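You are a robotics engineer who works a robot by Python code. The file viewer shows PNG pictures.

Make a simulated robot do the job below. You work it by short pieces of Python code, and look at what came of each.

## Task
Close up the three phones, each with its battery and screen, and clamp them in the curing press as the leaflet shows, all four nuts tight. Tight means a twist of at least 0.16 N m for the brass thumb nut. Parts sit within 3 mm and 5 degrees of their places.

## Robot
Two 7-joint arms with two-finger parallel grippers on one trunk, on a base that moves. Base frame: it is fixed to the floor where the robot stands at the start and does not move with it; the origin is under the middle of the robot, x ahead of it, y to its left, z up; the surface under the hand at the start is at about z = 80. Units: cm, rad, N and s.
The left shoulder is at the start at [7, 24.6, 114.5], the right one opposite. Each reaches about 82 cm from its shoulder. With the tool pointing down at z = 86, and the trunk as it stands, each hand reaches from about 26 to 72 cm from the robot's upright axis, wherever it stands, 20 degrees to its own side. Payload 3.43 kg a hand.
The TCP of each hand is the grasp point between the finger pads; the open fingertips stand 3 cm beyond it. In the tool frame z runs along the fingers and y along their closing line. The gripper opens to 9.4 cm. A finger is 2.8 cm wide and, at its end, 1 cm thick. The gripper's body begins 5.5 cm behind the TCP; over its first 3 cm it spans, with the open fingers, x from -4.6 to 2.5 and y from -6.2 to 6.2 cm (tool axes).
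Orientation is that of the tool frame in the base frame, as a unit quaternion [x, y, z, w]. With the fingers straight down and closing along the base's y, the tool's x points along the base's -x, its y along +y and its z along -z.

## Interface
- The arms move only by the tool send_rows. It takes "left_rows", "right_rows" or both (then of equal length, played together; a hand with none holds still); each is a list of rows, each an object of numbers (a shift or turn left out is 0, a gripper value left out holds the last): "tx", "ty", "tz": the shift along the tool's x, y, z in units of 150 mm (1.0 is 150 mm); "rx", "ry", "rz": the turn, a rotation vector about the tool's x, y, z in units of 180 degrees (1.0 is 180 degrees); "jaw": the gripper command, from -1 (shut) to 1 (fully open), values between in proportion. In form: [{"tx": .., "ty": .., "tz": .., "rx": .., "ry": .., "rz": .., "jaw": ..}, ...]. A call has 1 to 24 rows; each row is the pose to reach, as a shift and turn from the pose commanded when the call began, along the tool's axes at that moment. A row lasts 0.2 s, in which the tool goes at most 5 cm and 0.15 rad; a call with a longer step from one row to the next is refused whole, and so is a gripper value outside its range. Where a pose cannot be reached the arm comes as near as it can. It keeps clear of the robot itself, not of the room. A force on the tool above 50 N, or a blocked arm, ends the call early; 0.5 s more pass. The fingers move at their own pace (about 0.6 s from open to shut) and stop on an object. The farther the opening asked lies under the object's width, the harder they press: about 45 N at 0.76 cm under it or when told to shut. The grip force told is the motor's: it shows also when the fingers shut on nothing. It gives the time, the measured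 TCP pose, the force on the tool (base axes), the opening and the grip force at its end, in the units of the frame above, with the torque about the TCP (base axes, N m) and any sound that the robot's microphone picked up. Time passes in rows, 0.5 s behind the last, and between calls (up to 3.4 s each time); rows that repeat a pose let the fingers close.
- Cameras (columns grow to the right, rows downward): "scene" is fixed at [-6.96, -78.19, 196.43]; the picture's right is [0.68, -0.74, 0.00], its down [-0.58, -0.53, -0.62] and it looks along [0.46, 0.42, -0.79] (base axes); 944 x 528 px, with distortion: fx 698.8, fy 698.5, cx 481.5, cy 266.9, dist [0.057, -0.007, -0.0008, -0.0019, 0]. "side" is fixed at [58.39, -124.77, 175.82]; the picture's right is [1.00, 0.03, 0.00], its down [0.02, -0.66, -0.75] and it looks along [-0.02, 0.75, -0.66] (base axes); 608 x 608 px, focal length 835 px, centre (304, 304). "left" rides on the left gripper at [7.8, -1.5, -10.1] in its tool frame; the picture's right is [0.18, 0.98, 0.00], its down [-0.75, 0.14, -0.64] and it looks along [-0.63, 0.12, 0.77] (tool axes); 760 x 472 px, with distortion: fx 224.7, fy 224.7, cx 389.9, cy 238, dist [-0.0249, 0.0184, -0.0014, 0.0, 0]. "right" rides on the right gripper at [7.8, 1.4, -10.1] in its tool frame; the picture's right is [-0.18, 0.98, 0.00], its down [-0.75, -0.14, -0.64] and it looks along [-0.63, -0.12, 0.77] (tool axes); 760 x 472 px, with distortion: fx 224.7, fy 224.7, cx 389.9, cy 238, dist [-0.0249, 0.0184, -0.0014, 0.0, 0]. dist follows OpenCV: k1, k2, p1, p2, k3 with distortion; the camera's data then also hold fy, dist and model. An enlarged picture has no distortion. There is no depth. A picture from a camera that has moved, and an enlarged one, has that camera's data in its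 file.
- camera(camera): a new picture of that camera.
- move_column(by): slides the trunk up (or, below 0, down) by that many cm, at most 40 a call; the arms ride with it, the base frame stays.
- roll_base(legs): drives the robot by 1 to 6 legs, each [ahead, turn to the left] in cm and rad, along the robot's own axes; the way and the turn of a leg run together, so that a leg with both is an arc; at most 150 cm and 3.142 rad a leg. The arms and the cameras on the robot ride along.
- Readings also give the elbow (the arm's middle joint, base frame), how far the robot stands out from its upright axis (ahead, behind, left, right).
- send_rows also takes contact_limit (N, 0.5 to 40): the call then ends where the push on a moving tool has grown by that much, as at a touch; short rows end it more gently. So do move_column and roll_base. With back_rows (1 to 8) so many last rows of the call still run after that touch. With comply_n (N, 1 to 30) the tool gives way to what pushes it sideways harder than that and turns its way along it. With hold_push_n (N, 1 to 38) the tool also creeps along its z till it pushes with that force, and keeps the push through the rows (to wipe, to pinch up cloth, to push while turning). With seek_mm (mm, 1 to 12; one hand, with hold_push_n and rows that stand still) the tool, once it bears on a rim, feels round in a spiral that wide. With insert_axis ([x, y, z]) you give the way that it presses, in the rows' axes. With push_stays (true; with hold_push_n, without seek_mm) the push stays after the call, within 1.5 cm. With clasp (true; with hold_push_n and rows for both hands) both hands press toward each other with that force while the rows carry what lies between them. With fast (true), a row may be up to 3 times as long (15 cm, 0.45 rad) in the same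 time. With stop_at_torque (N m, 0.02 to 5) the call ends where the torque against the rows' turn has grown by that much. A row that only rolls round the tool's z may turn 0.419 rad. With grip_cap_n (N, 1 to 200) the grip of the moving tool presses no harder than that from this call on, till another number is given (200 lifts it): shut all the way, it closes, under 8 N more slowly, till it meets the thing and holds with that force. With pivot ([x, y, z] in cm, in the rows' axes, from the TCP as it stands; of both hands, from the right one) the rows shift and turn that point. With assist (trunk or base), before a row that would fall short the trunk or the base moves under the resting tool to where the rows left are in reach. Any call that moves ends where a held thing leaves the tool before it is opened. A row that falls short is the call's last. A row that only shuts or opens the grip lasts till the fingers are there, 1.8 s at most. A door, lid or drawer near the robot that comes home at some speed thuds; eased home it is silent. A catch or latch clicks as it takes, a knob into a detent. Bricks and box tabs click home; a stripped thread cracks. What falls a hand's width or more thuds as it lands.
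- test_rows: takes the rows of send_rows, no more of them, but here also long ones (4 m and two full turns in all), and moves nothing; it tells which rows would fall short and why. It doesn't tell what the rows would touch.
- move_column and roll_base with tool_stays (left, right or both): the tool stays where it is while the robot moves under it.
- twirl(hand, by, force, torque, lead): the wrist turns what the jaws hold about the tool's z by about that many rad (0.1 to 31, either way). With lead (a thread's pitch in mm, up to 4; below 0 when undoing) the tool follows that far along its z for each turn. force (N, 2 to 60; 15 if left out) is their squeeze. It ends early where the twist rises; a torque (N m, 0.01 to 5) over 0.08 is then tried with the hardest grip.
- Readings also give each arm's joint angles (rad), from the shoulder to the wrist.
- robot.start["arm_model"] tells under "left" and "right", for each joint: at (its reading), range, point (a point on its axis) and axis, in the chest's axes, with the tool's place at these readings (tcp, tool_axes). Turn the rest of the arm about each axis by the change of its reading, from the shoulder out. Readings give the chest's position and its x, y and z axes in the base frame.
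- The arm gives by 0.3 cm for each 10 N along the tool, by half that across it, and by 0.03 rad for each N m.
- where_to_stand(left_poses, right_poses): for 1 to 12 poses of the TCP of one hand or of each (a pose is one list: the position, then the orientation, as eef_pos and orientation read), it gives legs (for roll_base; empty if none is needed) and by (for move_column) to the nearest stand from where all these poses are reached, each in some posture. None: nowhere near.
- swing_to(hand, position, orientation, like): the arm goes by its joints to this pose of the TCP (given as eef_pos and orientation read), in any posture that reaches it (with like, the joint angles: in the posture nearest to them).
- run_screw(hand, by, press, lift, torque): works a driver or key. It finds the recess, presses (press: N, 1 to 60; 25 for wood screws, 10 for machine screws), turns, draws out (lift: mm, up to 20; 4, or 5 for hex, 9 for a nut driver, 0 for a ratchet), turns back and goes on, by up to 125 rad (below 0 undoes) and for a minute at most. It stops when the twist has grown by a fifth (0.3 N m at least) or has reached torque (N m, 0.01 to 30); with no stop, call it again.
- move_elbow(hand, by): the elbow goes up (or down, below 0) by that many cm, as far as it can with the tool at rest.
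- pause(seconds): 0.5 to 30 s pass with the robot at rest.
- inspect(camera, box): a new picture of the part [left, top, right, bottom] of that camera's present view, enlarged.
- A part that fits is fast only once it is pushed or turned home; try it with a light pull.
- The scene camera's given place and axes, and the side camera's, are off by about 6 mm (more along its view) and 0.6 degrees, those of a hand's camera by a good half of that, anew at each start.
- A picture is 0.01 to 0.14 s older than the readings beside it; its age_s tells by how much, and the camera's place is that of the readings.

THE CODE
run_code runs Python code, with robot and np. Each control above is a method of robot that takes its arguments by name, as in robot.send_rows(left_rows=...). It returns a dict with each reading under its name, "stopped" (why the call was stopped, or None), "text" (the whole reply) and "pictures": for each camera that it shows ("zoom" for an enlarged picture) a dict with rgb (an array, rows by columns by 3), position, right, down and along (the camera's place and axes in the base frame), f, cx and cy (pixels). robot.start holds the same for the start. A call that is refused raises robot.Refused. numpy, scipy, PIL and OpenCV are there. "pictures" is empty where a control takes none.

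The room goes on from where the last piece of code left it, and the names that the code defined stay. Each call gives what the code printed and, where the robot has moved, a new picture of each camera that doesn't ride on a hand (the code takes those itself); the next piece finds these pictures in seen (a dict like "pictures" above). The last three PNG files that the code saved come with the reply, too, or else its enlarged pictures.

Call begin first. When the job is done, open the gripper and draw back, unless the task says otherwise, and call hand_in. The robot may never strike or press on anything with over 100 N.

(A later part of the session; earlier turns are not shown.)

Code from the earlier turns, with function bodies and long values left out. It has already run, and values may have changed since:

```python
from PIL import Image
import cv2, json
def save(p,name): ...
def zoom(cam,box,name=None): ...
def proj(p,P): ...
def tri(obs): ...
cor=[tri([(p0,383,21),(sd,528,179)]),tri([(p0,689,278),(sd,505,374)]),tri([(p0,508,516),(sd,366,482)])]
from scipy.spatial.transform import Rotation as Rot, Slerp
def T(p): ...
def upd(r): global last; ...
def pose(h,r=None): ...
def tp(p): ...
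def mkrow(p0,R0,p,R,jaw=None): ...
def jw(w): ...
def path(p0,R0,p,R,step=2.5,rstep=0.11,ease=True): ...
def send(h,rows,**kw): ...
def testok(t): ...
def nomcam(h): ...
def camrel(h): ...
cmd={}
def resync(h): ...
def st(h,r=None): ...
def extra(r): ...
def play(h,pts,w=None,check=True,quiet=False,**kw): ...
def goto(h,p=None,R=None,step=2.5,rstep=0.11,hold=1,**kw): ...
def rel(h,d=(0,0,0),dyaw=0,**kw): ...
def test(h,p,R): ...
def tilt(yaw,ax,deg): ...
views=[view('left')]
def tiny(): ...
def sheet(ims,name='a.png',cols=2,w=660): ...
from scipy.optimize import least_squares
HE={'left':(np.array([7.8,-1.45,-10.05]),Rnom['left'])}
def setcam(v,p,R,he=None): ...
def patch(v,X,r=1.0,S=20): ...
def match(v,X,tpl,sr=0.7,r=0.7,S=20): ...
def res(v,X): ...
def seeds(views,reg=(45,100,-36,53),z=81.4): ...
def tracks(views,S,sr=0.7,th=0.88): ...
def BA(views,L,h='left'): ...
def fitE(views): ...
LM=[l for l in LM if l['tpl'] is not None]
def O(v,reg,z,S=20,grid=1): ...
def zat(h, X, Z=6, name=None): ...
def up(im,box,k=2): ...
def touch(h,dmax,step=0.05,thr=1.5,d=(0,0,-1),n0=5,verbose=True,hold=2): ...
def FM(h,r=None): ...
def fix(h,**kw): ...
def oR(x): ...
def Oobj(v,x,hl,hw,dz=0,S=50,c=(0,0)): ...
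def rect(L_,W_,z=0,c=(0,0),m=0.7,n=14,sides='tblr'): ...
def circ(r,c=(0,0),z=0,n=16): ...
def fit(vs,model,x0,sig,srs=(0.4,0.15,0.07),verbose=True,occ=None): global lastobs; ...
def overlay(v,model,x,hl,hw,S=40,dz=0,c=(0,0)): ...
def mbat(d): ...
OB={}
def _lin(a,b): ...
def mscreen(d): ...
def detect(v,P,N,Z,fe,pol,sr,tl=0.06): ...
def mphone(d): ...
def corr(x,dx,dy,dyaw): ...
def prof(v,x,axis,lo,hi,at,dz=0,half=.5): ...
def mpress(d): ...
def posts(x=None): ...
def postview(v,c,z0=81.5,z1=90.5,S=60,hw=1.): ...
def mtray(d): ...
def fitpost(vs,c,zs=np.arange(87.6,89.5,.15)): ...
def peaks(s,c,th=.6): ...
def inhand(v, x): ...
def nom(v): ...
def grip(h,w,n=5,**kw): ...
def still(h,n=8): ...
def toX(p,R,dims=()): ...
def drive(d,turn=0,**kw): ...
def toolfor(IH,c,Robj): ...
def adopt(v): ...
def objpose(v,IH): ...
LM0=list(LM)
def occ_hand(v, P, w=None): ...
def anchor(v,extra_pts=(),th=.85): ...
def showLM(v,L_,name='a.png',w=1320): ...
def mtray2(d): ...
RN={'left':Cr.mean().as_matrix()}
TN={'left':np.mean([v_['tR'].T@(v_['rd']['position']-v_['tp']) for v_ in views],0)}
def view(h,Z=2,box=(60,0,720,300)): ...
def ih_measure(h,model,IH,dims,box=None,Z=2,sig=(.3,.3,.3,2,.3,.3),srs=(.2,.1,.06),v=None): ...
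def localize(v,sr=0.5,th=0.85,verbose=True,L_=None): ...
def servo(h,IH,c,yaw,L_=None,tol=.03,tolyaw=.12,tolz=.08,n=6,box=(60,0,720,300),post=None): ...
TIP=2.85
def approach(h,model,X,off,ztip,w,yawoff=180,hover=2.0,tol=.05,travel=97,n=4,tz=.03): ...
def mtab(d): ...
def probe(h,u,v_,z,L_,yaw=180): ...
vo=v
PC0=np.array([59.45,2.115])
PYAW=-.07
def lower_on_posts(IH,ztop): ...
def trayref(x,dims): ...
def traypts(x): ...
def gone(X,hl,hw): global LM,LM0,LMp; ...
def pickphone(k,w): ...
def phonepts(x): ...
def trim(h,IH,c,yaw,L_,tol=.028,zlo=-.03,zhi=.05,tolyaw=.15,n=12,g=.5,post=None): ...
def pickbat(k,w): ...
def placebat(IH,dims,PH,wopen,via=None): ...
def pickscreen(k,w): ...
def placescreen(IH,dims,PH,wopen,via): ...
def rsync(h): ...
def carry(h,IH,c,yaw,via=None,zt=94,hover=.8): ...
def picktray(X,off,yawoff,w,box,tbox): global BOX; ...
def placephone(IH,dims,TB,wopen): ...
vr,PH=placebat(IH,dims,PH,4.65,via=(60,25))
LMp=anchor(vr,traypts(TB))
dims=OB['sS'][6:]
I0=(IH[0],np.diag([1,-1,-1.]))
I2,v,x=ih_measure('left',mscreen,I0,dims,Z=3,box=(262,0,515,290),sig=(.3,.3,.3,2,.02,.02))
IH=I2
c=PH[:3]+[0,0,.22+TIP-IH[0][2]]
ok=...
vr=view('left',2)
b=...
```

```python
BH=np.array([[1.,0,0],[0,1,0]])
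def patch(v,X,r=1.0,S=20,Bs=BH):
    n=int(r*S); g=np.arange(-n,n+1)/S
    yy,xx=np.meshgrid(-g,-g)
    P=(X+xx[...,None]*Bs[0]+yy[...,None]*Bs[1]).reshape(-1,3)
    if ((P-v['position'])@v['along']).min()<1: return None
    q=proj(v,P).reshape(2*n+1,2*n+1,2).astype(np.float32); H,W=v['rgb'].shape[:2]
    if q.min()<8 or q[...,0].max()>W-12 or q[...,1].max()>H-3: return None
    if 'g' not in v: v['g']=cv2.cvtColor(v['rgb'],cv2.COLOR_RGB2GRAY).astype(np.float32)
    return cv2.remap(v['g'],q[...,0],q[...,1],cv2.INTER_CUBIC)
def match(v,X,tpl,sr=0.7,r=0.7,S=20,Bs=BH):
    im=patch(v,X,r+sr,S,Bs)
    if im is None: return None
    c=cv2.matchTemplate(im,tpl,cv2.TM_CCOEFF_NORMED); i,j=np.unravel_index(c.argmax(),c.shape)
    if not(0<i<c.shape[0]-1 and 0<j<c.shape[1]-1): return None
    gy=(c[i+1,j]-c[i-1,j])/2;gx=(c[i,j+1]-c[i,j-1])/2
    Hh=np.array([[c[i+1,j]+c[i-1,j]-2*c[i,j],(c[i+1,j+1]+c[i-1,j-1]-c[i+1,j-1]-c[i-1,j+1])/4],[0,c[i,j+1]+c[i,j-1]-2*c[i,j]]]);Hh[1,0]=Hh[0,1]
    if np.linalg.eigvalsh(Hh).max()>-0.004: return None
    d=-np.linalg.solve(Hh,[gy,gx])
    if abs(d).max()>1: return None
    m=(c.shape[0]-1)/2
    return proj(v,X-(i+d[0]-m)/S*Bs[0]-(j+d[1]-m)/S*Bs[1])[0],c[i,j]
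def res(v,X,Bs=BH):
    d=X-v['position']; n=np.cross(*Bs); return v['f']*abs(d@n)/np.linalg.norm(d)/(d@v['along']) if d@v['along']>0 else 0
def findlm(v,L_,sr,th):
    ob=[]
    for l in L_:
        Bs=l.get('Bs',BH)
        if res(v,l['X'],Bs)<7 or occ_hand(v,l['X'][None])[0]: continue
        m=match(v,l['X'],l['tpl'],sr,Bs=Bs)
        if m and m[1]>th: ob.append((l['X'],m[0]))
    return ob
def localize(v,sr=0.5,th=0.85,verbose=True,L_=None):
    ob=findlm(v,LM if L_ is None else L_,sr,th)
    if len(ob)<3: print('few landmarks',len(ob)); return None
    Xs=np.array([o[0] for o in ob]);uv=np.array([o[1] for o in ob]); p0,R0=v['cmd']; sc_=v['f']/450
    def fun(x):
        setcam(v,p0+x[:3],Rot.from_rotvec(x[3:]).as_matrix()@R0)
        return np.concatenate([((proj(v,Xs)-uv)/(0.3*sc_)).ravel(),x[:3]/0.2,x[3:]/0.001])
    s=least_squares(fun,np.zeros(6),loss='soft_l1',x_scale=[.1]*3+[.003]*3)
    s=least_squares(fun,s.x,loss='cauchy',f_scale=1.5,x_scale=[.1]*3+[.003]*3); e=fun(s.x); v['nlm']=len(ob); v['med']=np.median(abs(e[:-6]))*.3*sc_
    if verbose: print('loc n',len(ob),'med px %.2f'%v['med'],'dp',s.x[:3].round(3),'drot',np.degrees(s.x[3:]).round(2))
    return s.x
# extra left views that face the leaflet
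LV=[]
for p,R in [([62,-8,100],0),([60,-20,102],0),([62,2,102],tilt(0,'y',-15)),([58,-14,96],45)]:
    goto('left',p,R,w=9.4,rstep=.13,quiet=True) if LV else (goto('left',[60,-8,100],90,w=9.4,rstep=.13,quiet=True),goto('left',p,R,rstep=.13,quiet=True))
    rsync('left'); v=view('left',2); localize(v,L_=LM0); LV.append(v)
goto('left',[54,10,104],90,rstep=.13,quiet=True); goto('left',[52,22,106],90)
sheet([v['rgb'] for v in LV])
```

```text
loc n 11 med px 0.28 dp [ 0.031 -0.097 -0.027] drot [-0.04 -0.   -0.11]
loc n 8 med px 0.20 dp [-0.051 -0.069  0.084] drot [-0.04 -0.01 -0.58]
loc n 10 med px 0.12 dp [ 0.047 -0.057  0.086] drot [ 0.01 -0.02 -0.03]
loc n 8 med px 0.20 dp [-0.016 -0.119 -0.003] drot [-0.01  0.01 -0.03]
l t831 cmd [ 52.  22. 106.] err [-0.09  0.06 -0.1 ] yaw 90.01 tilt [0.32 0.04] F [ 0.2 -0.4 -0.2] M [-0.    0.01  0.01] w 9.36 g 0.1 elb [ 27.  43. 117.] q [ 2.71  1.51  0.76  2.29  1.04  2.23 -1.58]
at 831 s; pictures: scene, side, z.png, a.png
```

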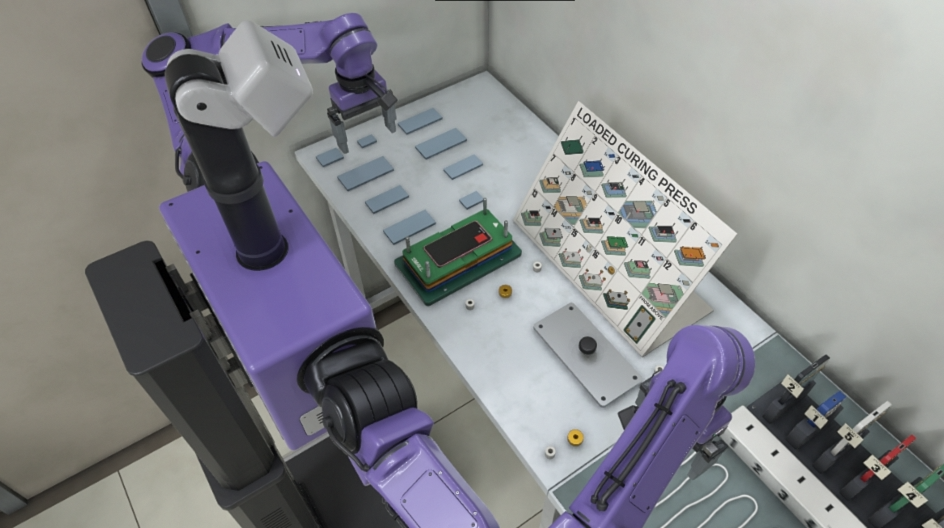

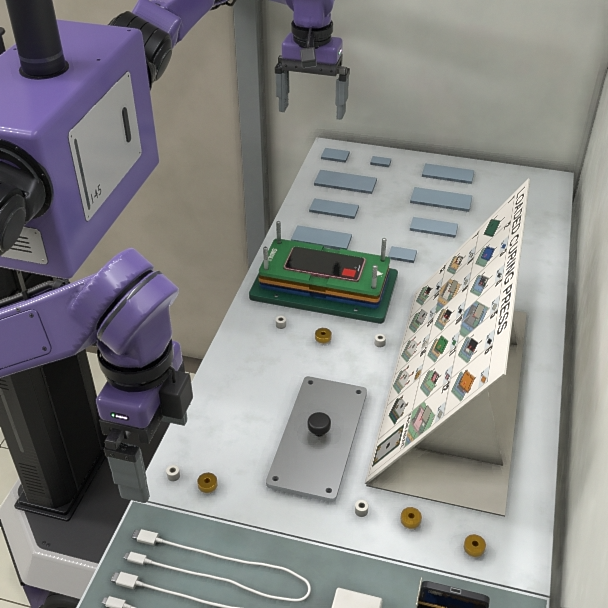

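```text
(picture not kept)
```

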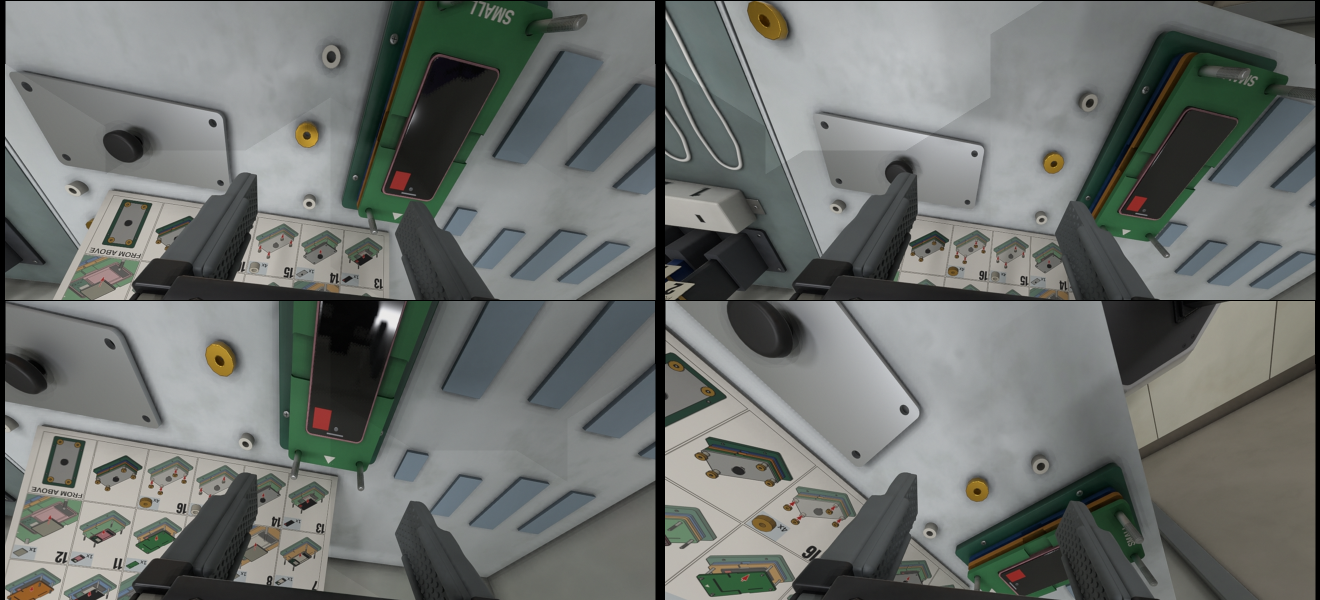

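```python
TLt,TRt,BRt=[T(c) for c in cor]; e1=(TRt-BRt); e1/=np.linalg.norm(e1); e2=np.array([0,1.,0]); e1[1]=0; e1/=np.linalg.norm(e1); BL=np.array([e1,e2]); print(TLt,TRt,BRt,e1)
lv=[views[i] for i in (0,1,2,8,9,10,11,13)]+[LV[0],LV[2],LV[3],vo]
for v in lv: v.setdefault('w',9.4)
def leafseeds(O_):
    out=[]
    for a in np.arange(1.5,20,1.6):
        for b in np.arange(1.5,41,1.6):
            X=O_+a*e1+b*e2; c=[(res(v,X,BL),k) for k,v in enumerate(lv) if not occ_hand(v,X[None])[0] and patch(v,X,1.4,20,BL) is not None]
            if len(c)<3: continue
            k=max(c)[1]; im=patch(lv[k],X,1.2,20,BL); ev=cv2.cornerMinEigenVal(im,15)[12:37,12:37]; i,j=np.unravel_index(ev.argmax(),ev.shape)
            if ev.max()<25: continue
            X=X-(i-12)/20*e1-(j-12)/20*e2; tpl=patch(lv[k],X,.7,20,BL)
            if tpl is None: continue
            ob=[(k,proj(lv[k],X)[0])]
            for _,j2 in c:
                if j2==k or res(lv[j2],X,BL)<8: continue
                m=match(lv[j2],X,tpl,.7,Bs=BL)
                if m and m[1]>.85: ob.append((j2,m[0]))
            if len(ob)>=3:
                Y=tri([(lv[j],*u) for j,u in ob]); e=max(np.linalg.norm(proj(lv[j],Y)[0]-u) for j,u in ob)
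                if e<.7: out.append(dict(X=Y,tpl=patch(lv[k],Y,.7,20,BL),Bs=BL))
    return [o for o in out if o['tpl'] is not None]
LF=leafseeds(BRt+[0,0,-.3]); Xl=np.array([l['X'] for l in LF]); n=np.cross(e1,e2); print(len(LF),((Xl-BRt)@n).mean(),((Xl-BRt)@n).std(),Xl.min(0),Xl.max(0))
RN['right']=None
c=tp(robot.camera(camera='right')['pictures']['right']); upd(robot.pause(seconds=.5)); c=tp(robot.camera(camera='right')['pictures']['right']); p,R=pose('right')
C=R.T@np.stack([c['right'],c['down'],c['along']],1); U,_,Vt=np.linalg.svd(C); RN['right']=U@Vt; TN['right']=np.array([7.75,1.42,-10.1]); HE['right']=(TN['right'].copy(),RN['right'].copy()); resync('right')
RV=[]
for p,R in [([58,-40,104],0),([60,-28,100],0),([62,-14,100],0),([60,-22,98],45),([60,-22,98],90)]:
    goto('right',p,R,rstep=.13); RV.append(view('right',2))
```

```text
[ 90.71799813   5.08625365 106.70582456] [ 90.8254426  -37.26053432 106.66836497] [ 75.75513365 -37.39479788  81.09659974] [0.50772314 0.         0.86152029]
54 0.2864586948788918 0.03638491832787793 [ 75.90969142 -31.75972772  81.93305006] [81.33677228  2.88869785 91.30814744]
r t834 cmd [ 58. -40. 104.] err [ 0.13 -0.11  0.06] yaw -0.17 tilt [0. 0.] F [-0.9  0.9  0.8] M [-0.01 -0.02 -0.02] w 9.4 g 0.0 elb [ 32. -61. 124.] q [ 2.52  1.2   0.79  2.1  -0.66 -1.85  1.35] 
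r t836 cmd [ 60. -28. 100.] err [ 0.06 -0.07  0.13] yaw -0.17 tilt [0. 0.] F [ 0.5  0.1 -0.1] M [ 0.01 -0.01  0.01] w 9.4 g 0.1 elb [ 41. -54. 127.] q [ 2.28  0.8   0.92  2.04 -0.74 -1.52  1.47] 
r t838 cmd [ 62. -14. 100.] err [ 0.2  -0.19 -0.02] yaw -0.17 tilt [0. 0.] F [-0.3 -0.6 -0.5] M [-0.    0.01  0.  ] w 9.4 g 0.0 elb [ 47. -42. 129.] q [ 2.16  0.35  1.05  1.76 -0.63 -1.45  1.59] 
r t841 cmd [ 60. -22.  98.] err [ 0.12 -0.    0.03] yaw 44.93 tilt [-0.11  0.2 ] F [-0.3 -0.5  0.1] M [-0.02  0.04  0.  ] w 9.4 g 0.1 elb [ 45. -51. 125.] q [ 2.06  0.68  1.12  1.99 -0.82 -1.56  0.85] 
r t843 cmd [ 60. -22.  98.] err [ 0.04 -0.03  0.16] yaw 90.01 tilt [-0.02  0.16] F [-0.7 -0.9 -0.4] M [-0.01  0.01 -0.02] w 9.4 g 0.1 elb [ 46. -52. 122.] q [ 1.92  0.72  1.26  1.98 -0.84 -1.68  0.14]
at 843 s; pictures: scene, side, z.png
```

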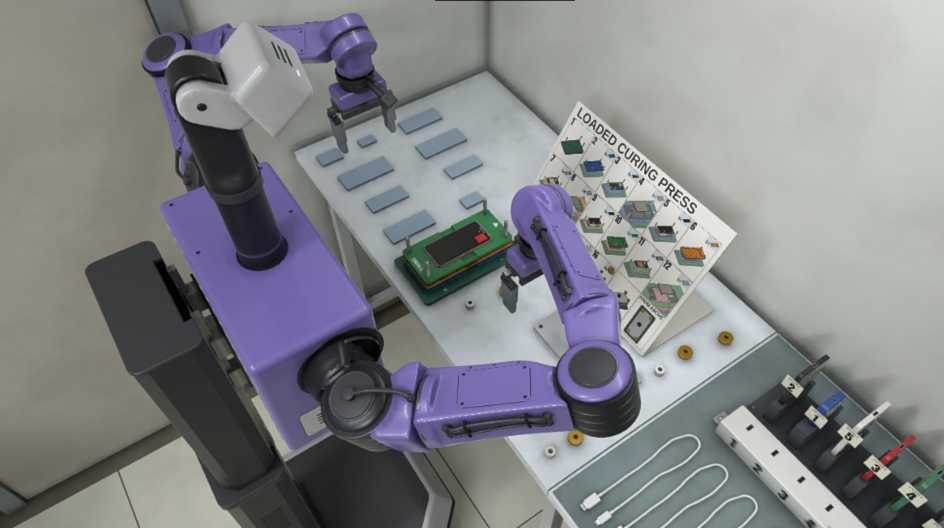

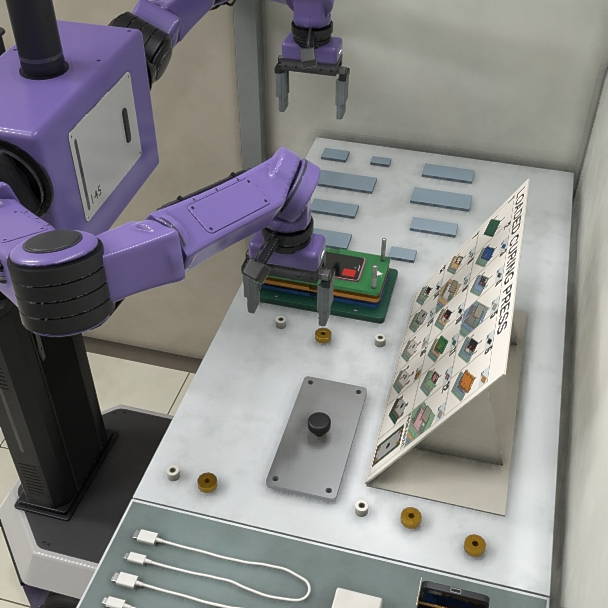

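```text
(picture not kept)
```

```python
for p,R in [([60,-16,100],135),([62,-12,102],180),([62,-24,102],180),([62,-8,98],90),([62,-16,98],0),([62,-18,100],-45),([62,-20,100],-75)]:
    goto('right',p,R,rstep=.13,quiet=True); RV.append(view('right',2))
goto('right',[60,-28,100],0,rstep=.13)
LMA=LM0+LF
def solveHE(h,vs,sr):
    obs=[findlm(v,LMA,sr,.8) for v in vs]; print([len(o) for o in obs]); nv=len(vs)
    def un(x): return HE[h][0]+x[:3],HE[h][1]@Rot.from_rotvec(x[3:6]).as_matrix()
    def fun(x):
        he=un(x); out=[]
        for k,v in enumerate(vs):
            a=x[9+6*k:15+6*k]; P=v['tool_p']+a[:3]+x[6:9]; R=Rot.from_rotvec(a[3:]).as_matrix()@v['tool_R']; setcam(v,P,R,he)
            if obs[k]:
                e=(proj(v,np.array([o[0] for o in obs[k]]))-np.array([o[1] for o in obs[k]]))/.4; n=np.linalg.norm(e,axis=1,keepdims=True)+1e-9; out.append((e*np.sqrt(np.log1p(n*n/2)*2)/n).ravel())
            out+= [a[:3]/.08,a[3:]/.0012]
        return np.concatenate(out+[x[:3]/.5,x[6:9]/[.2,.2,.01]])
    s=least_squares(fun,np.zeros(9+6*nv),x_scale=[.1]*3+[.002]*3+[.1]*3+([.1]*3+[.002]*3)*nv,max_nfev=40); f=fun(s.x); HE[h]=un(s.x)
    print('t',HE[h][0].round(3),'drot',np.degrees(s.x[3:6]).round(3),'world',s.x[6:9].round(3),'med',np.median(abs(f)).round(2)); return s.x[9:].reshape(-1,6)
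a=solveHE('right',RV,.9); a=solveHE('right',RV,.3); print(np.hstack([a[:,:3],np.degrees(a[:,3:])]).round(2))
RN['right']=Rot.from_matrix(np.array([v['tR'].T@v['rd']['C'] for v in RV])).mean().as_matrix(); TN['right']=np.mean([v['tR'].T@(v['rd']['position']-v['tp']) for v in RV],0); print(TN)
sheet([RV[i]['rgb'] for i in (0,1,6,7)])
```

```text
r t864 cmd [ 60. -28. 100.] err [ 0.06 -0.03  0.15] yaw -0.28 tilt [-0.05  0.46] F [0.  0.8 0.1] M [-0.02 -0.   -0.04] w 9.4 g 0.1 elb [ 40. -53. 129.] q [ 2.37  0.75  0.81  2.04 -0.7  -1.43  1.4 ] 
[26, 34, 43, 20, 35, 26, 8, 6, 30, 37, 39, 29]
t [  8.077   1.738 -10.005] drot [-0.068 -0.056 -0.378] world [-0.004 -0.111 -0.   ] med 0.39
[31, 37, 44, 25, 35, 29, 8, 7, 34, 37, 40, 30]
t [ 8.076  1.741 -9.998] drot [ 0.001 -0.007  0.001] world [-0.001 -0.109  0.   ] med 0.34
[[-0.04 -0.02 -0.02  0.03  0.04 -0.04]
 [-0.06 -0.05 -0.06  0.02 -0.02  0.02]
 [-0.04  0.02  0.04 -0.03  0.01 -0.  ]
 [-0.03 -0.08  0.02  0.   -0.   -0.07]
 [ 0.02 -0.03 -0.04 -0.03  0.01  0.02]
 [-0.04 -0.    0.04  0.03 -0.   -0.03]
 [-0.01  0.01  0.03  0.01  0.    0.07]
 [-0.02 -0.04  0.03 -0.01  0.02 -0.05]
 [ 0.06  0.15 -0.01  0.03  0.03  0.02]
 [ 0.06 -0.02  0.08 -0.04 -0.03  0.01]
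 [ 0.01  0.03 -0.    0.1   0.01 -0.02]
 [ 0.1   0.02 -0.13 -0.05  0.05  0.08]]
{'left': array([  7.7408986 ,  -1.49918037, -10.05820677]), 'right': array([  7.78047553,   1.51073402, -10.13167296])}
at 864 s; pictures: scene, side, z.png, a.png
```

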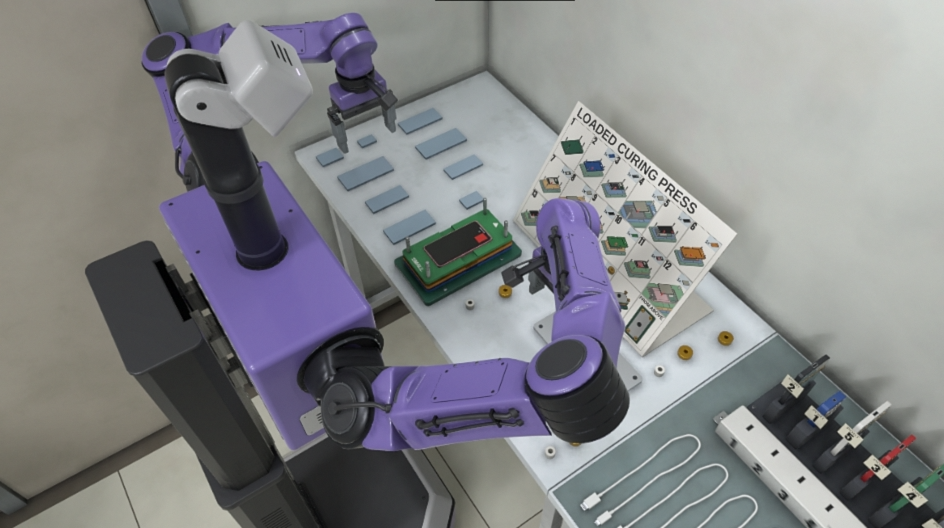

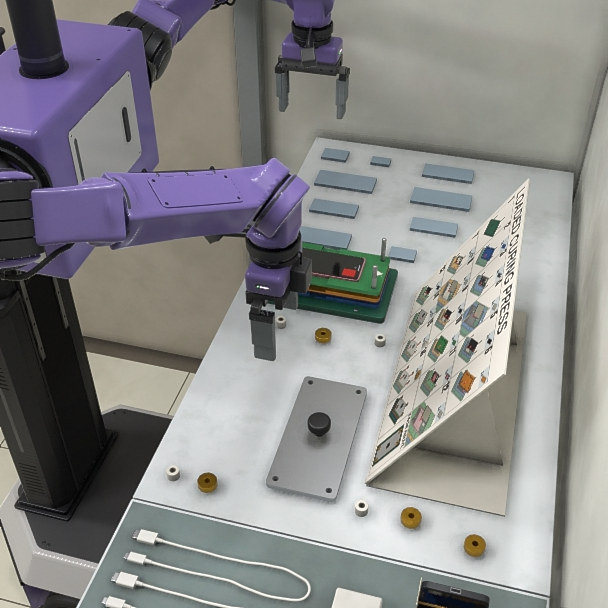

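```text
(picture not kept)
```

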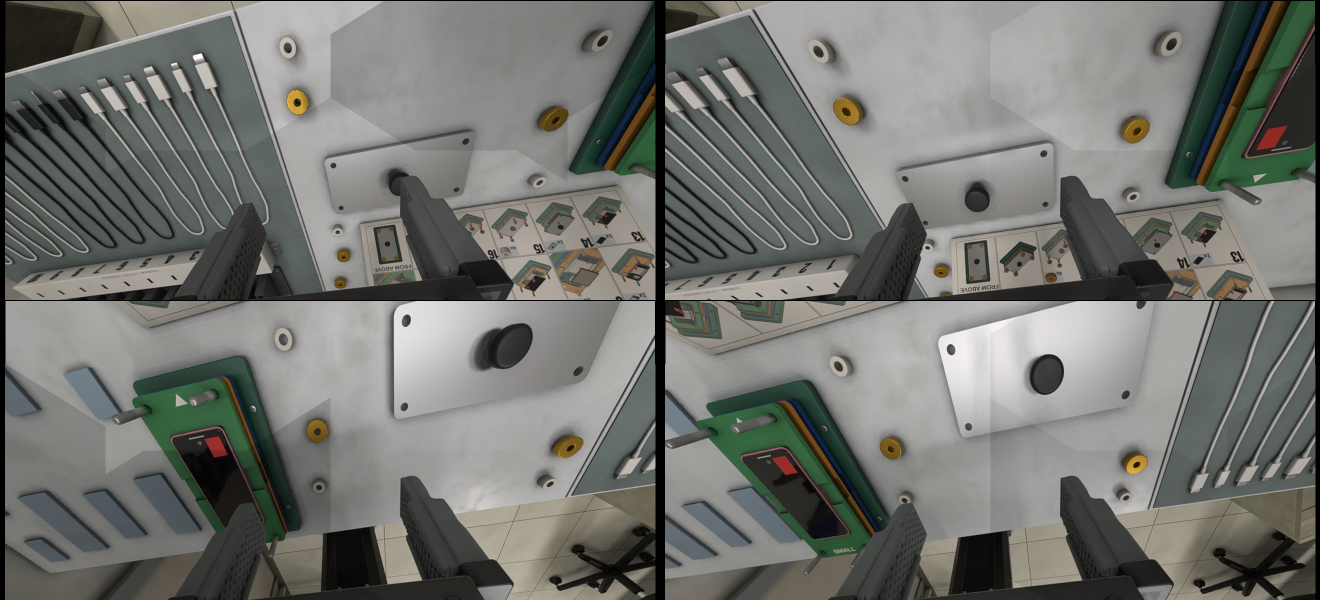

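```python
def mplate(d): return [(*circ(d[2],(a*9.4,b*3.8),0,12),'lum',-1,'all') for a in (1,-1) for b in (1,-1)]+[(*rect(d[0],d[1],m=1.),'any',0,'far')]
av=RV+[LV[0],LV[2],LV[3],vo]
OB['plate']=fit(av,mplate,[67.5,-29.3,80.95,-90,0,0,21.2,10,.45],[1,1,.3,3,0,0,.1,.1,.05],srs=(.6,.3,.12,.07),occ=occ_hand)
def mspacer(d): return [(*circ(d[0],n=14),'lum',-1,'all'),(*circ(d[1],n=20),'any',0,'far')]
def mnut(d): return [(*circ(d[0],n=14),'lum',-1,'all'),(*circ(d[1],n=24),'yel',1,'far')]
def elev(v,c,z0=79.5,z1=85.5,S=60,hw=2.2):
    d=np.array(c[:2])-v['position'][:2]; d/=np.linalg.norm(d); n=np.array([d[1],-d[0],0])
    zz,ss=np.meshgrid(z1-(np.arange(int((z1-z0)*S))+.5)/S,-hw+(np.arange(int(2*hw*S))+.5)/S,indexing='ij')
    P=np.array([c[0],c[1],0])+ss[...,None]*n+zz[...,None]*np.array([0,0,1.]); q=proj(v,P.reshape(-1,3)).reshape(*zz.shape,2).astype(np.float32)
    im=cv2.remap(v['rgb'],q[...,0],q[...,1],cv2.INTER_CUBIC)
    for z in np.arange(np.ceil(z0),z1): r=int((z1-z)*S); im[r,::5]=(255,255,0); cv2.putText(im,'%d'%z,(0,r-2),0,.35,(255,0,0))
    for s in np.arange(-int(hw),hw): im[::5,int((s+hw)*S)]=(255,0,0)
    return im
SP=[[71.8,-9.2],[54.8,-9.3],[49.2,-42.3],[76.1,-41]]; NU=[[62.4,-10.7],[54.5,-42.5],[82.9,-40.9],[91.6,-42.9]]
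Image.fromarray(np.hstack([O(RV[0],(45,96,-48,-35),81.45,18,1),O(RV[1],(45,96,-48,-35),81.45,18,1),O(RV[2],(45,96,-15,-2),81.45,18,1)])).save('a.png')
Image.fromarray(np.hstack([elev(v,OB['plate']) for v in (LV[2],RV[8],RV[6],vo,views[6])])).save('b.png')
```

```text
[ 67.013 -29.461  81.186 -90.083   0.      0.     21.442  10.042   0.509] n 270 inl 0.84 med 0.59
at 864 s; pictures: a.png, b.png
```

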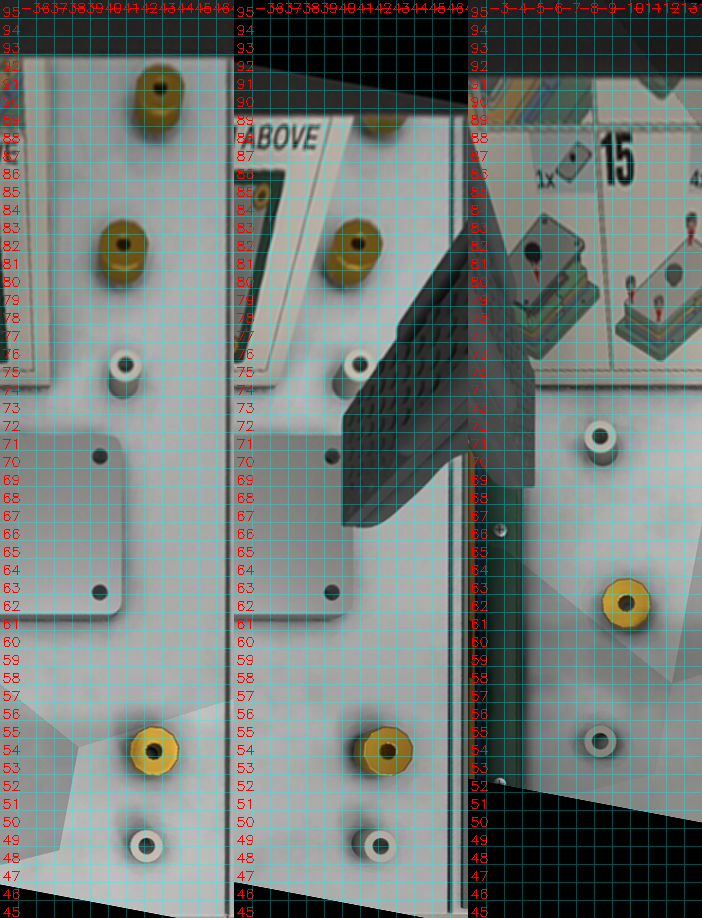

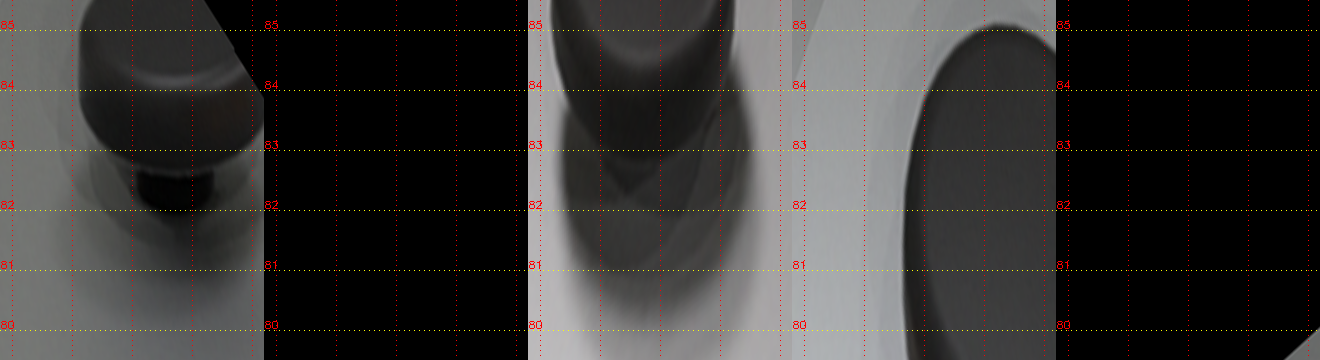

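```python
OB['plate']=fit(av,mplate,[67.0,-31.1,81.1,-90,0,0,21.2,10,.45],[1,1,.3,3,0,0,.1,.1,.05],srs=(.4,.2,.12,.07),occ=occ_hand)
SPX=[fit(av,mspacer,[a,b,81.5,0,0,0,.45,.9],[1,1,.3,0,0,0,.05,.1],srs=(.3,.15,.08),occ=occ_hand) for a,b in [[71.75,-9.3],[54.8,-9.3],[49.0,-43.1],[75.7,-42]]]
NUX=[fit(av,mnut,[a,b,81.5,0,0,0,.4,1.35],[1,1,.3,0,0,0,.05,.1],srs=(.3,.15,.08),occ=occ_hand) for a,b in [[62.5,-10.8],[54.3,-43.5],[82.4,-41.85],[91.0,-43.9]]]
Image.fromarray(np.hstack([elev(v,OB['plate'],80,87,50) for v in (LV[2],LV[0],RV[1],RV[2],views[7],RV[11])])).save('b.png')
a=zoom('side',[180,455,250,525]); b=zoom('side',[345,485,430,570]); c=zoom('side',[290,395,350,455]); sheet([a['rgb'],b['rgb'],c['rgb']],cols=3,w=480)
```

```text
[ 67.003 -31.132  81.211 -90.076   0.      0.     21.233  10.023   0.437] n 869 inl 0.89 med 0.53
[71.727 -9.354 81.497  0.     0.     0.     0.443  0.872] n 357 inl 0.98 med 0.39
[54.796 -9.339 81.483  0.     0.     0.     0.446  0.871] n 313 inl 0.82 med 0.69
[ 48.989 -43.144  81.473   0.      0.      0.      0.447   0.874] n 141 inl 0.79 med 0.62
[ 75.699 -41.96   81.503   0.      0.      0.      0.424   0.855] n 134 inl 0.87 med 0.55
[ 62.474 -10.807  81.455   0.      0.      0.      0.447   1.341] n 421 inl 0.90 med 0.59
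[ 54.251 -43.546  81.473   0.      0.      0.      0.435   1.338] n 196 inl 0.79 med 0.77
[ 82.411 -41.859  81.487   0.      0.      0.      0.376   1.318] n 87 inl 0.95 med 0.37
[ 90.638 -43.648  81.803   0.      0.      0.      0.378   1.302] n 31 inl 1.00 med 0.55
Traceback (most recent call last):
  File "code78", line 5, in <module>
    Image.fromarray(np.hstack([elev(v,OB['plate'],80,87,50) for v in (LV[2],LV[0],RV[1],RV[2],views[7],RV[11])])).save('b.png')
                               ~~~~^^^^^^^^^^^^^^^^^^^^^^^^
  File "code77", line 12, in elev
    for z in np.arange(np.ceil(z0),z1): r=int((z1-z)*S); im[r,::5]=(255,255,0); cv2.putText(im,'%d'%z,(0,r-2),0,.35,(255,0,0))
                                                         ~~^^^^^^^
IndexError: index 350 is out of bounds for axis 0 with size 350
at 864 s; pictures: none, as the robot has not moved
```

```python
Image.fromarray(np.hstack([elev(v,OB['plate'],79.5,87,50) for v in (LV[2],LV[0],RV[1],RV[2],views[7],RV[11])])).save('b.png')
a=zoom('side',[150,430,251,531]); b=zoom('side',[340,470,441,571]); c=zoom('side',[270,375,371,476])
sheet([a['rgb'][130:430,60:420],b['rgb'][150:450,70:500],c['rgb'][170:420,150:450]],cols=3,w=480)
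```

```text
at 864 s; pictures: b.png, a.png
```

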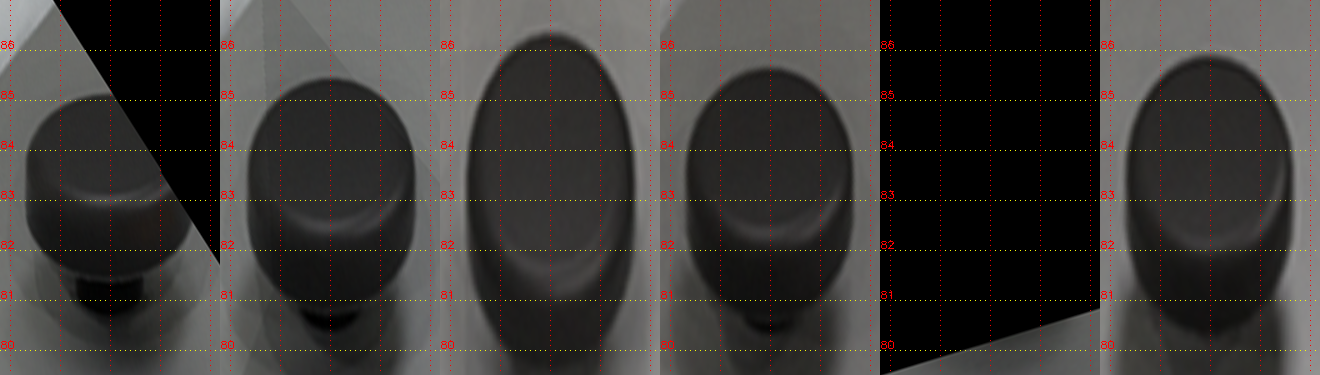

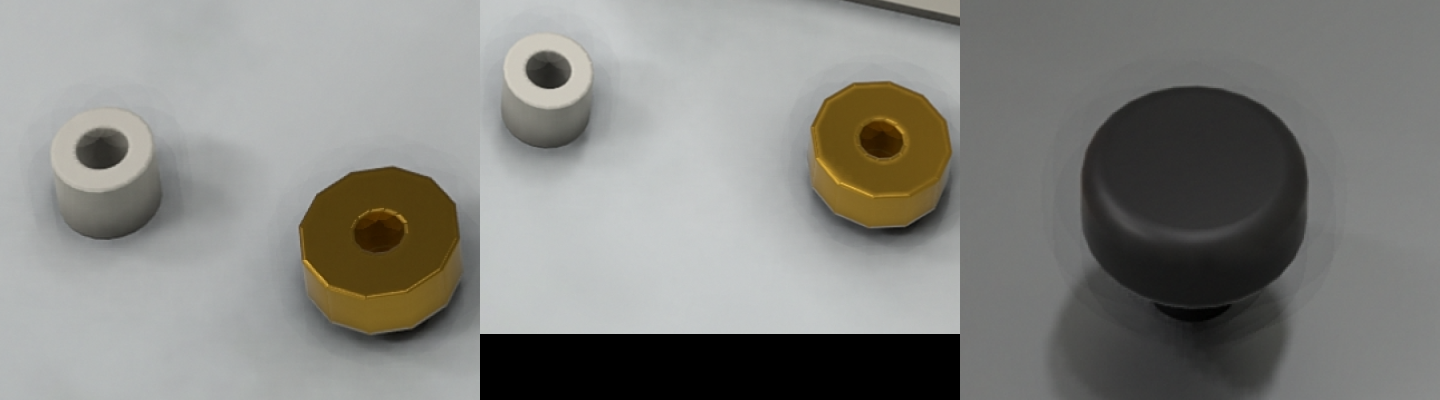

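```python
gone(OB['plate'],11.3,5.7); LMA=LM0+LF; LM=LMA
BOX=(100,0,680,300); rsync('right')
v,x=approach('right',mplate,OB['plate'],(0,0),1.1,4.6,yawoff=90,travel=96,tol=.06,tz=.15,hover=3)
IH=inhand(v,x); dims=x[6:]; print(IH[0].round(3))
grip('right',0,n=8,grip_cap_n=35)
rel('right',(0,0,1.2),step=.3,quiet=True); print(still('right'))
IH,v,x=ih_measure('right',mplate,IH,dims,sig=(.3,.3,.3,2,1,1)); sheet([v['rgb']],cols=1,w=1000)
```

```text
[ 66.959 -30.989  81.265 -90.033  -0.     -0.004  21.233  10.023   0.437] n 66 inl 0.94 med 0.46
  off [-0.045  0.144 -2.946] yaw 0.16 z 81.26 tilt [ 0.03 -0.1 ]
  off [ 0.023 -0.042 -0.874] yaw 0.15 z 81.29 tilt [ 0.11 -0.08]
  off [ 0.034 -0.061 -0.015] yaw 0.18 z 81.28 tilt [ 0.14 -0.12]
  off [-0.023 -0.034  0.004] yaw -0.36 z 81.29 tilt [-0.45  0.26]
  off [-0.026  0.083  0.031] yaw 0.16 z 81.32 tilt [ 0.04 -0.04]
r t872 cmd [ 66.99 -31.09  85.23] err [-0.02  0.06 -0.02] yaw -0.28 tilt [0. 0.] F [ 0.   0.3 -0.3] M [-0.01 -0.    0.  ] w 4.6 g 0.1 elb [ 46. -51. 122.] q [ 1.96  0.64  0.76  1.72 -0.98 -1.16  1.18] 
[0.029 0.085 3.918]
r t874 cmd [ 66.99 -31.09  85.23] err [ 0.01  0.1  -0.02] yaw -0.28 tilt [0. 0.] F [ 0.4 -1.1 -0.6] M [ 0.2  -0.03 -0.11] w 3.26 g 31.6 elb [ 46. -51. 122.] q [ 1.96  0.64  0.76  1.72 -0.98 -1.16  1.18] 
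(array([ 0.13028608,  0.1855412 , -4.8       ]), array([ 0.00233445, -0.0097237 ,  0.        ]))
  inhand [0.038 0.041 3.926] change deg [ 0.1  -0.08  0.05] n 72
at 878 s; pictures: scene, side, z.png, a.png
```

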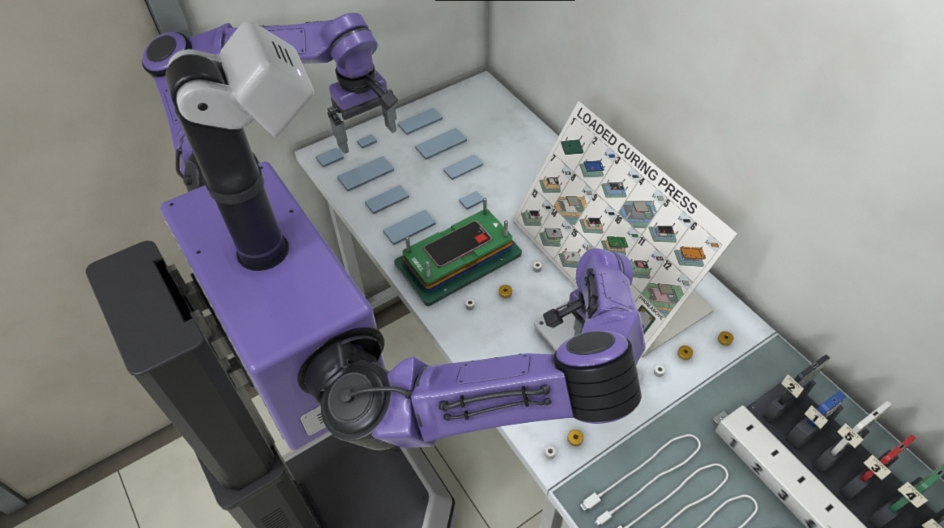

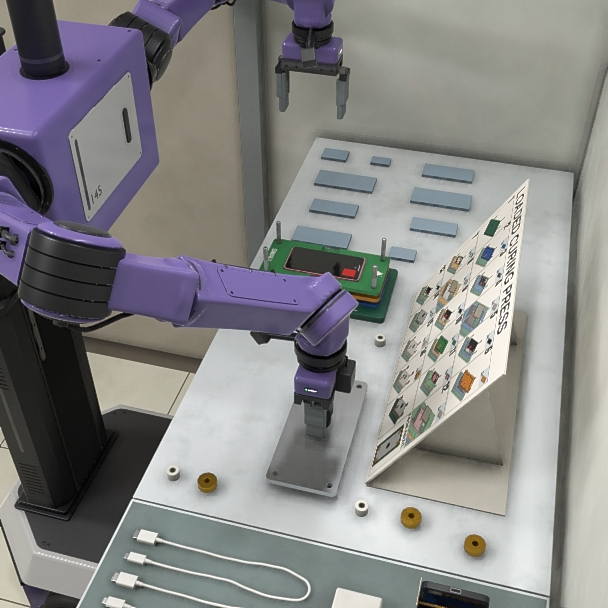

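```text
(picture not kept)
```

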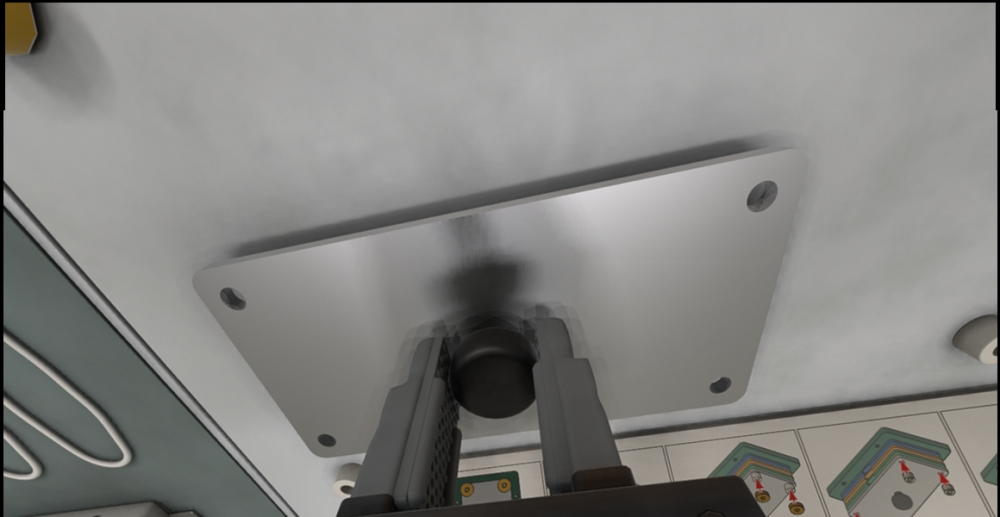

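```python
rel('right',(-1,0,3),step=1,quiet=True); rel('right',(-4,0,10),step=2,quiet=True)
for c,yw in (([60,-18,95],-45),([*PC0,94.5],PYAW)):
    goto('right',*toolfor(IH,c,yw),rstep=.1,quiet=True)
rsync('right')
goto('right',*toolfor(IH,[*PC0,92.0],PYAW),step=1,hold=3)
v=view('right',2); localize(v); IH,v,x=ih_measure('right',mplate,IH,dims,v=v,sig=(.3,.3,.3,2,.5,.5)); print(x.round(3))
e=np.r_[PC0,91.5]-x[:3]; rel('right',e,hold=3,quiet=True)
ok,v=trim('right',IH,[*PC0,91.5],PYAW,LMA,tol=.045,zlo=-.1,zhi=.15,tolyaw=.3,n=8); save(v,'a.png')
```

```text
r t889 cmd [59.5   2.16 95.93] err [-0.11 -0.17  0.  ] yaw 90.10 tilt [-0.09  0.07] F [ 0.7  0.1 -4.9] M [0.   0.   0.01] w 3.26 g 31.1 elb [ 51. -30. 122.] q [ 1.85 -0.09  1.29  1.38 -0.76 -1.59  0.29] 
loc n 19 med px 0.24 dp [-0.131 -0.019  0.11 ] drot [-0.23 -0.01  0.01]
  inhand [0.037 0.053 3.918] change deg [0.09 0.14 0.07] n 67
[59.303  2.093 92.119  0.094 -0.201 -0.021 21.233 10.023  0.437]
  err [-0.011  0.003  0.01 ] yaw 0.26 tilt [-0.2  -0.01] lm 19 Fz -4.9
at 890 s; pictures: scene, side, z.png, a.png
```

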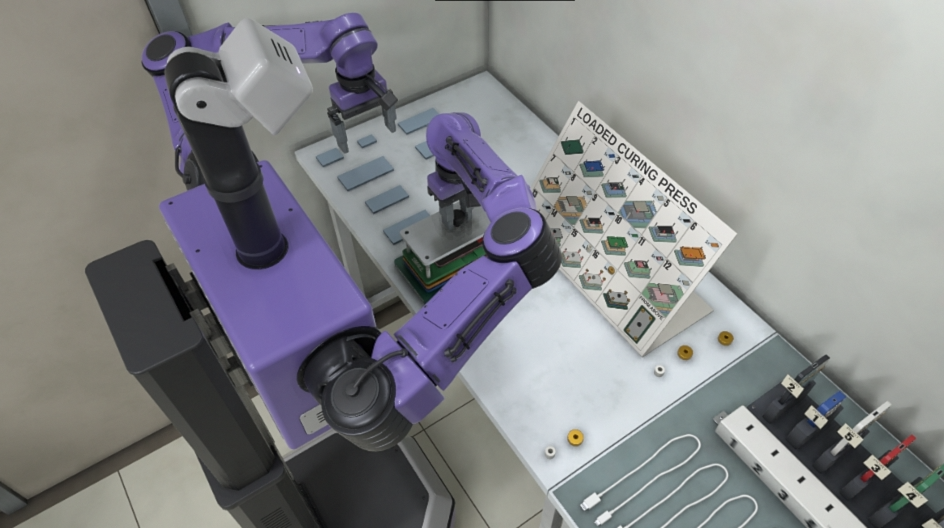

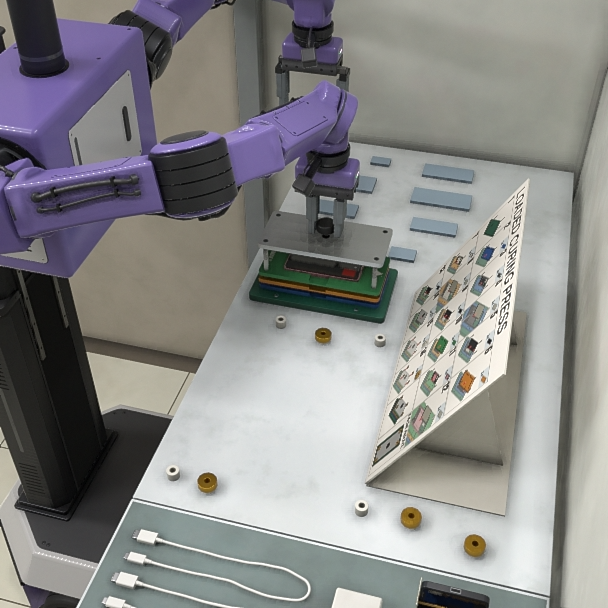

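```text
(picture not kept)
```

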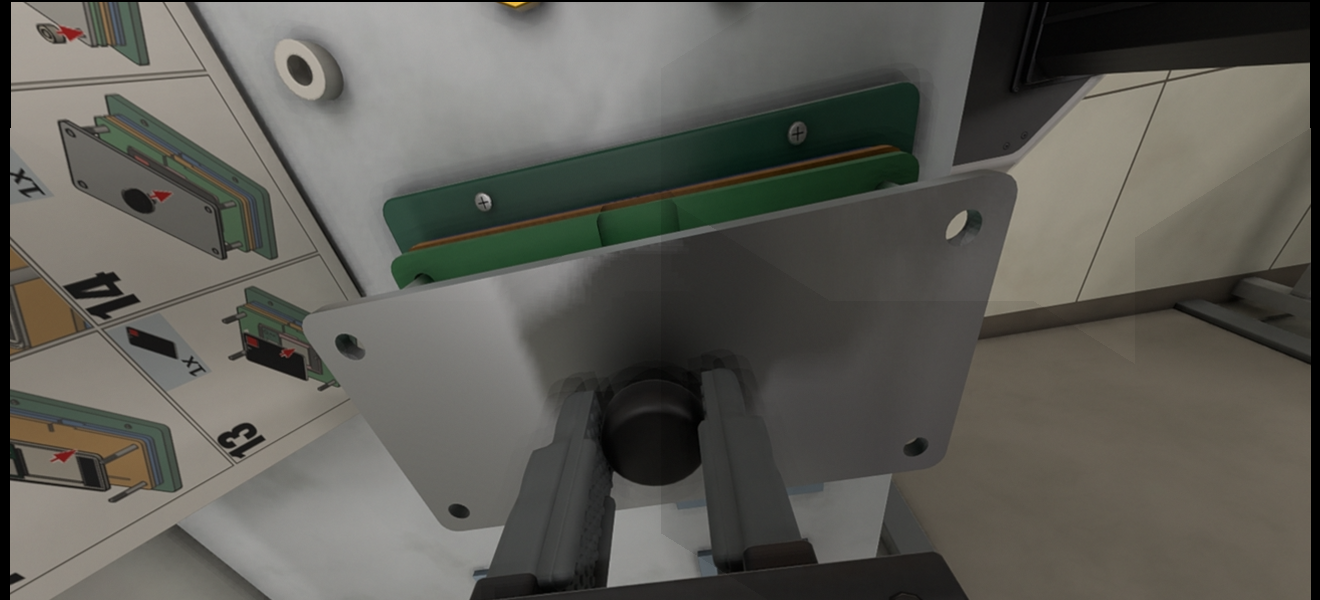

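```python
adopt(v); goto('right',cmd['right'][0],cmd['right'][1],quiet=True)
hit,lg=touch('right',2.0,0.15,2.5,verbose=False); print(hit,abs(lg[:,1:4]).max(0).round(2)); assert not hit
d=cmd['right'][0][2]-IH[0][2]-86.97-.45
hit,lg=touch('right',d,0.35,2.5,verbose=False); print(hit,abs(lg[:,1:4]).max(0).round(2),lg[-1].round(2)); assert not hit
hit,lg=touch('right',.9,0.06,5.0); assert hit
v=view('right',2); localize(v); IH,v,x=ih_measure('right',mplate,IH,dims,v=v); print(x.round(3))
assert abs(x[2]-86.97)<.2
grip('right',4.6,quiet=True); rel('right',(0,0,3),step=1,quiet=True); rel('right',(0,-4,4),quiet=True)
v=view('right',2); localize(v); OB['plate']=fit([v],lambda d:mplate(d)[4:],x,[1,1,.3,3,.3,.3,0,0,0],srs=(.2,.1,.07),occ=occ_hand); save(v,'a.png')
```

```text
False [2.55 0.94 1.07]
False [0.73 1.13 0.54] [91.34  0.05  0.47  0.26 -0.04 -0.04  0.09]
F0 [-1.15 -0.52 -4.44] [-0.065  0.015 -0.11 ]
[[90.92  1.29  0.69 -0.32  0.05 -0.01  0.12]
 [90.86  0.06  0.29  0.48  0.08 -0.03  0.06]
 [90.8   1.19  0.65  1.26  0.12 -0.06  0.08]
 [90.74  0.18  0.54  3.79  0.07 -0.02  0.07]
 [90.68  0.93  0.27  4.47  0.08 -0.06  0.1 ]
 [90.62  0.38  0.57  5.64  0.07 -0.07  0.04]]
loc n 8 med px 0.14 dp [-0.012 -0.028  0.207] drot [-0.04 -0.01  0.06]
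  inhand [0.052 0.037 3.927] change deg [-0.1  -0.07  0.03] n 67
[59.454  2.088 86.898  0.182  0.063 -0.085 21.233 10.023  0.437]
loc n 26 med px 0.27 dp [-0.082 -0.083  0.058] drot [-0.04 -0.03  0.02]
[59.433  2.091 86.945  0.085  0.102 -0.018 21.233 10.023  0.437] n 21 inl 0.95 med 0.21
at 923 s; pictures: scene, side, z.png, a.png
```

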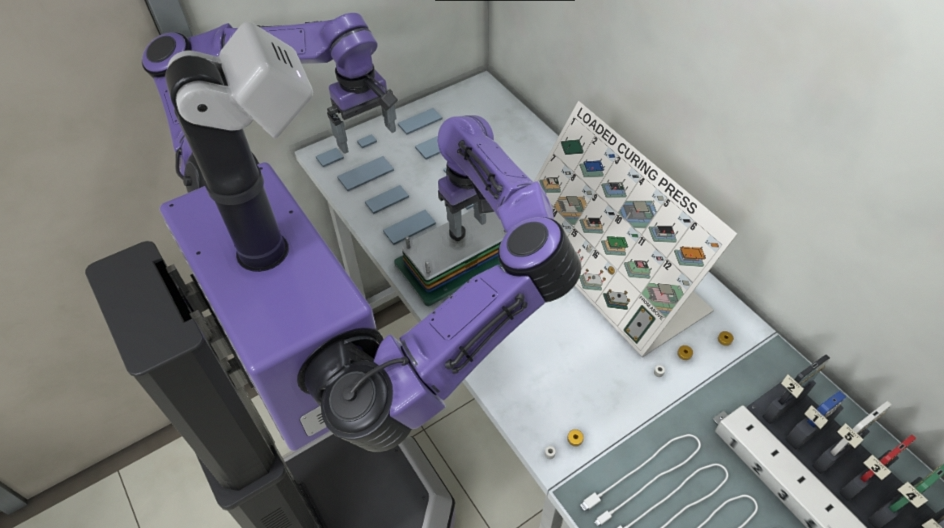

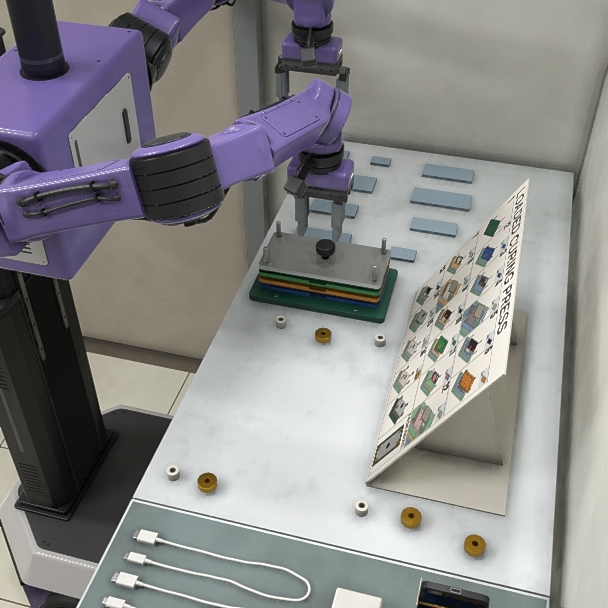

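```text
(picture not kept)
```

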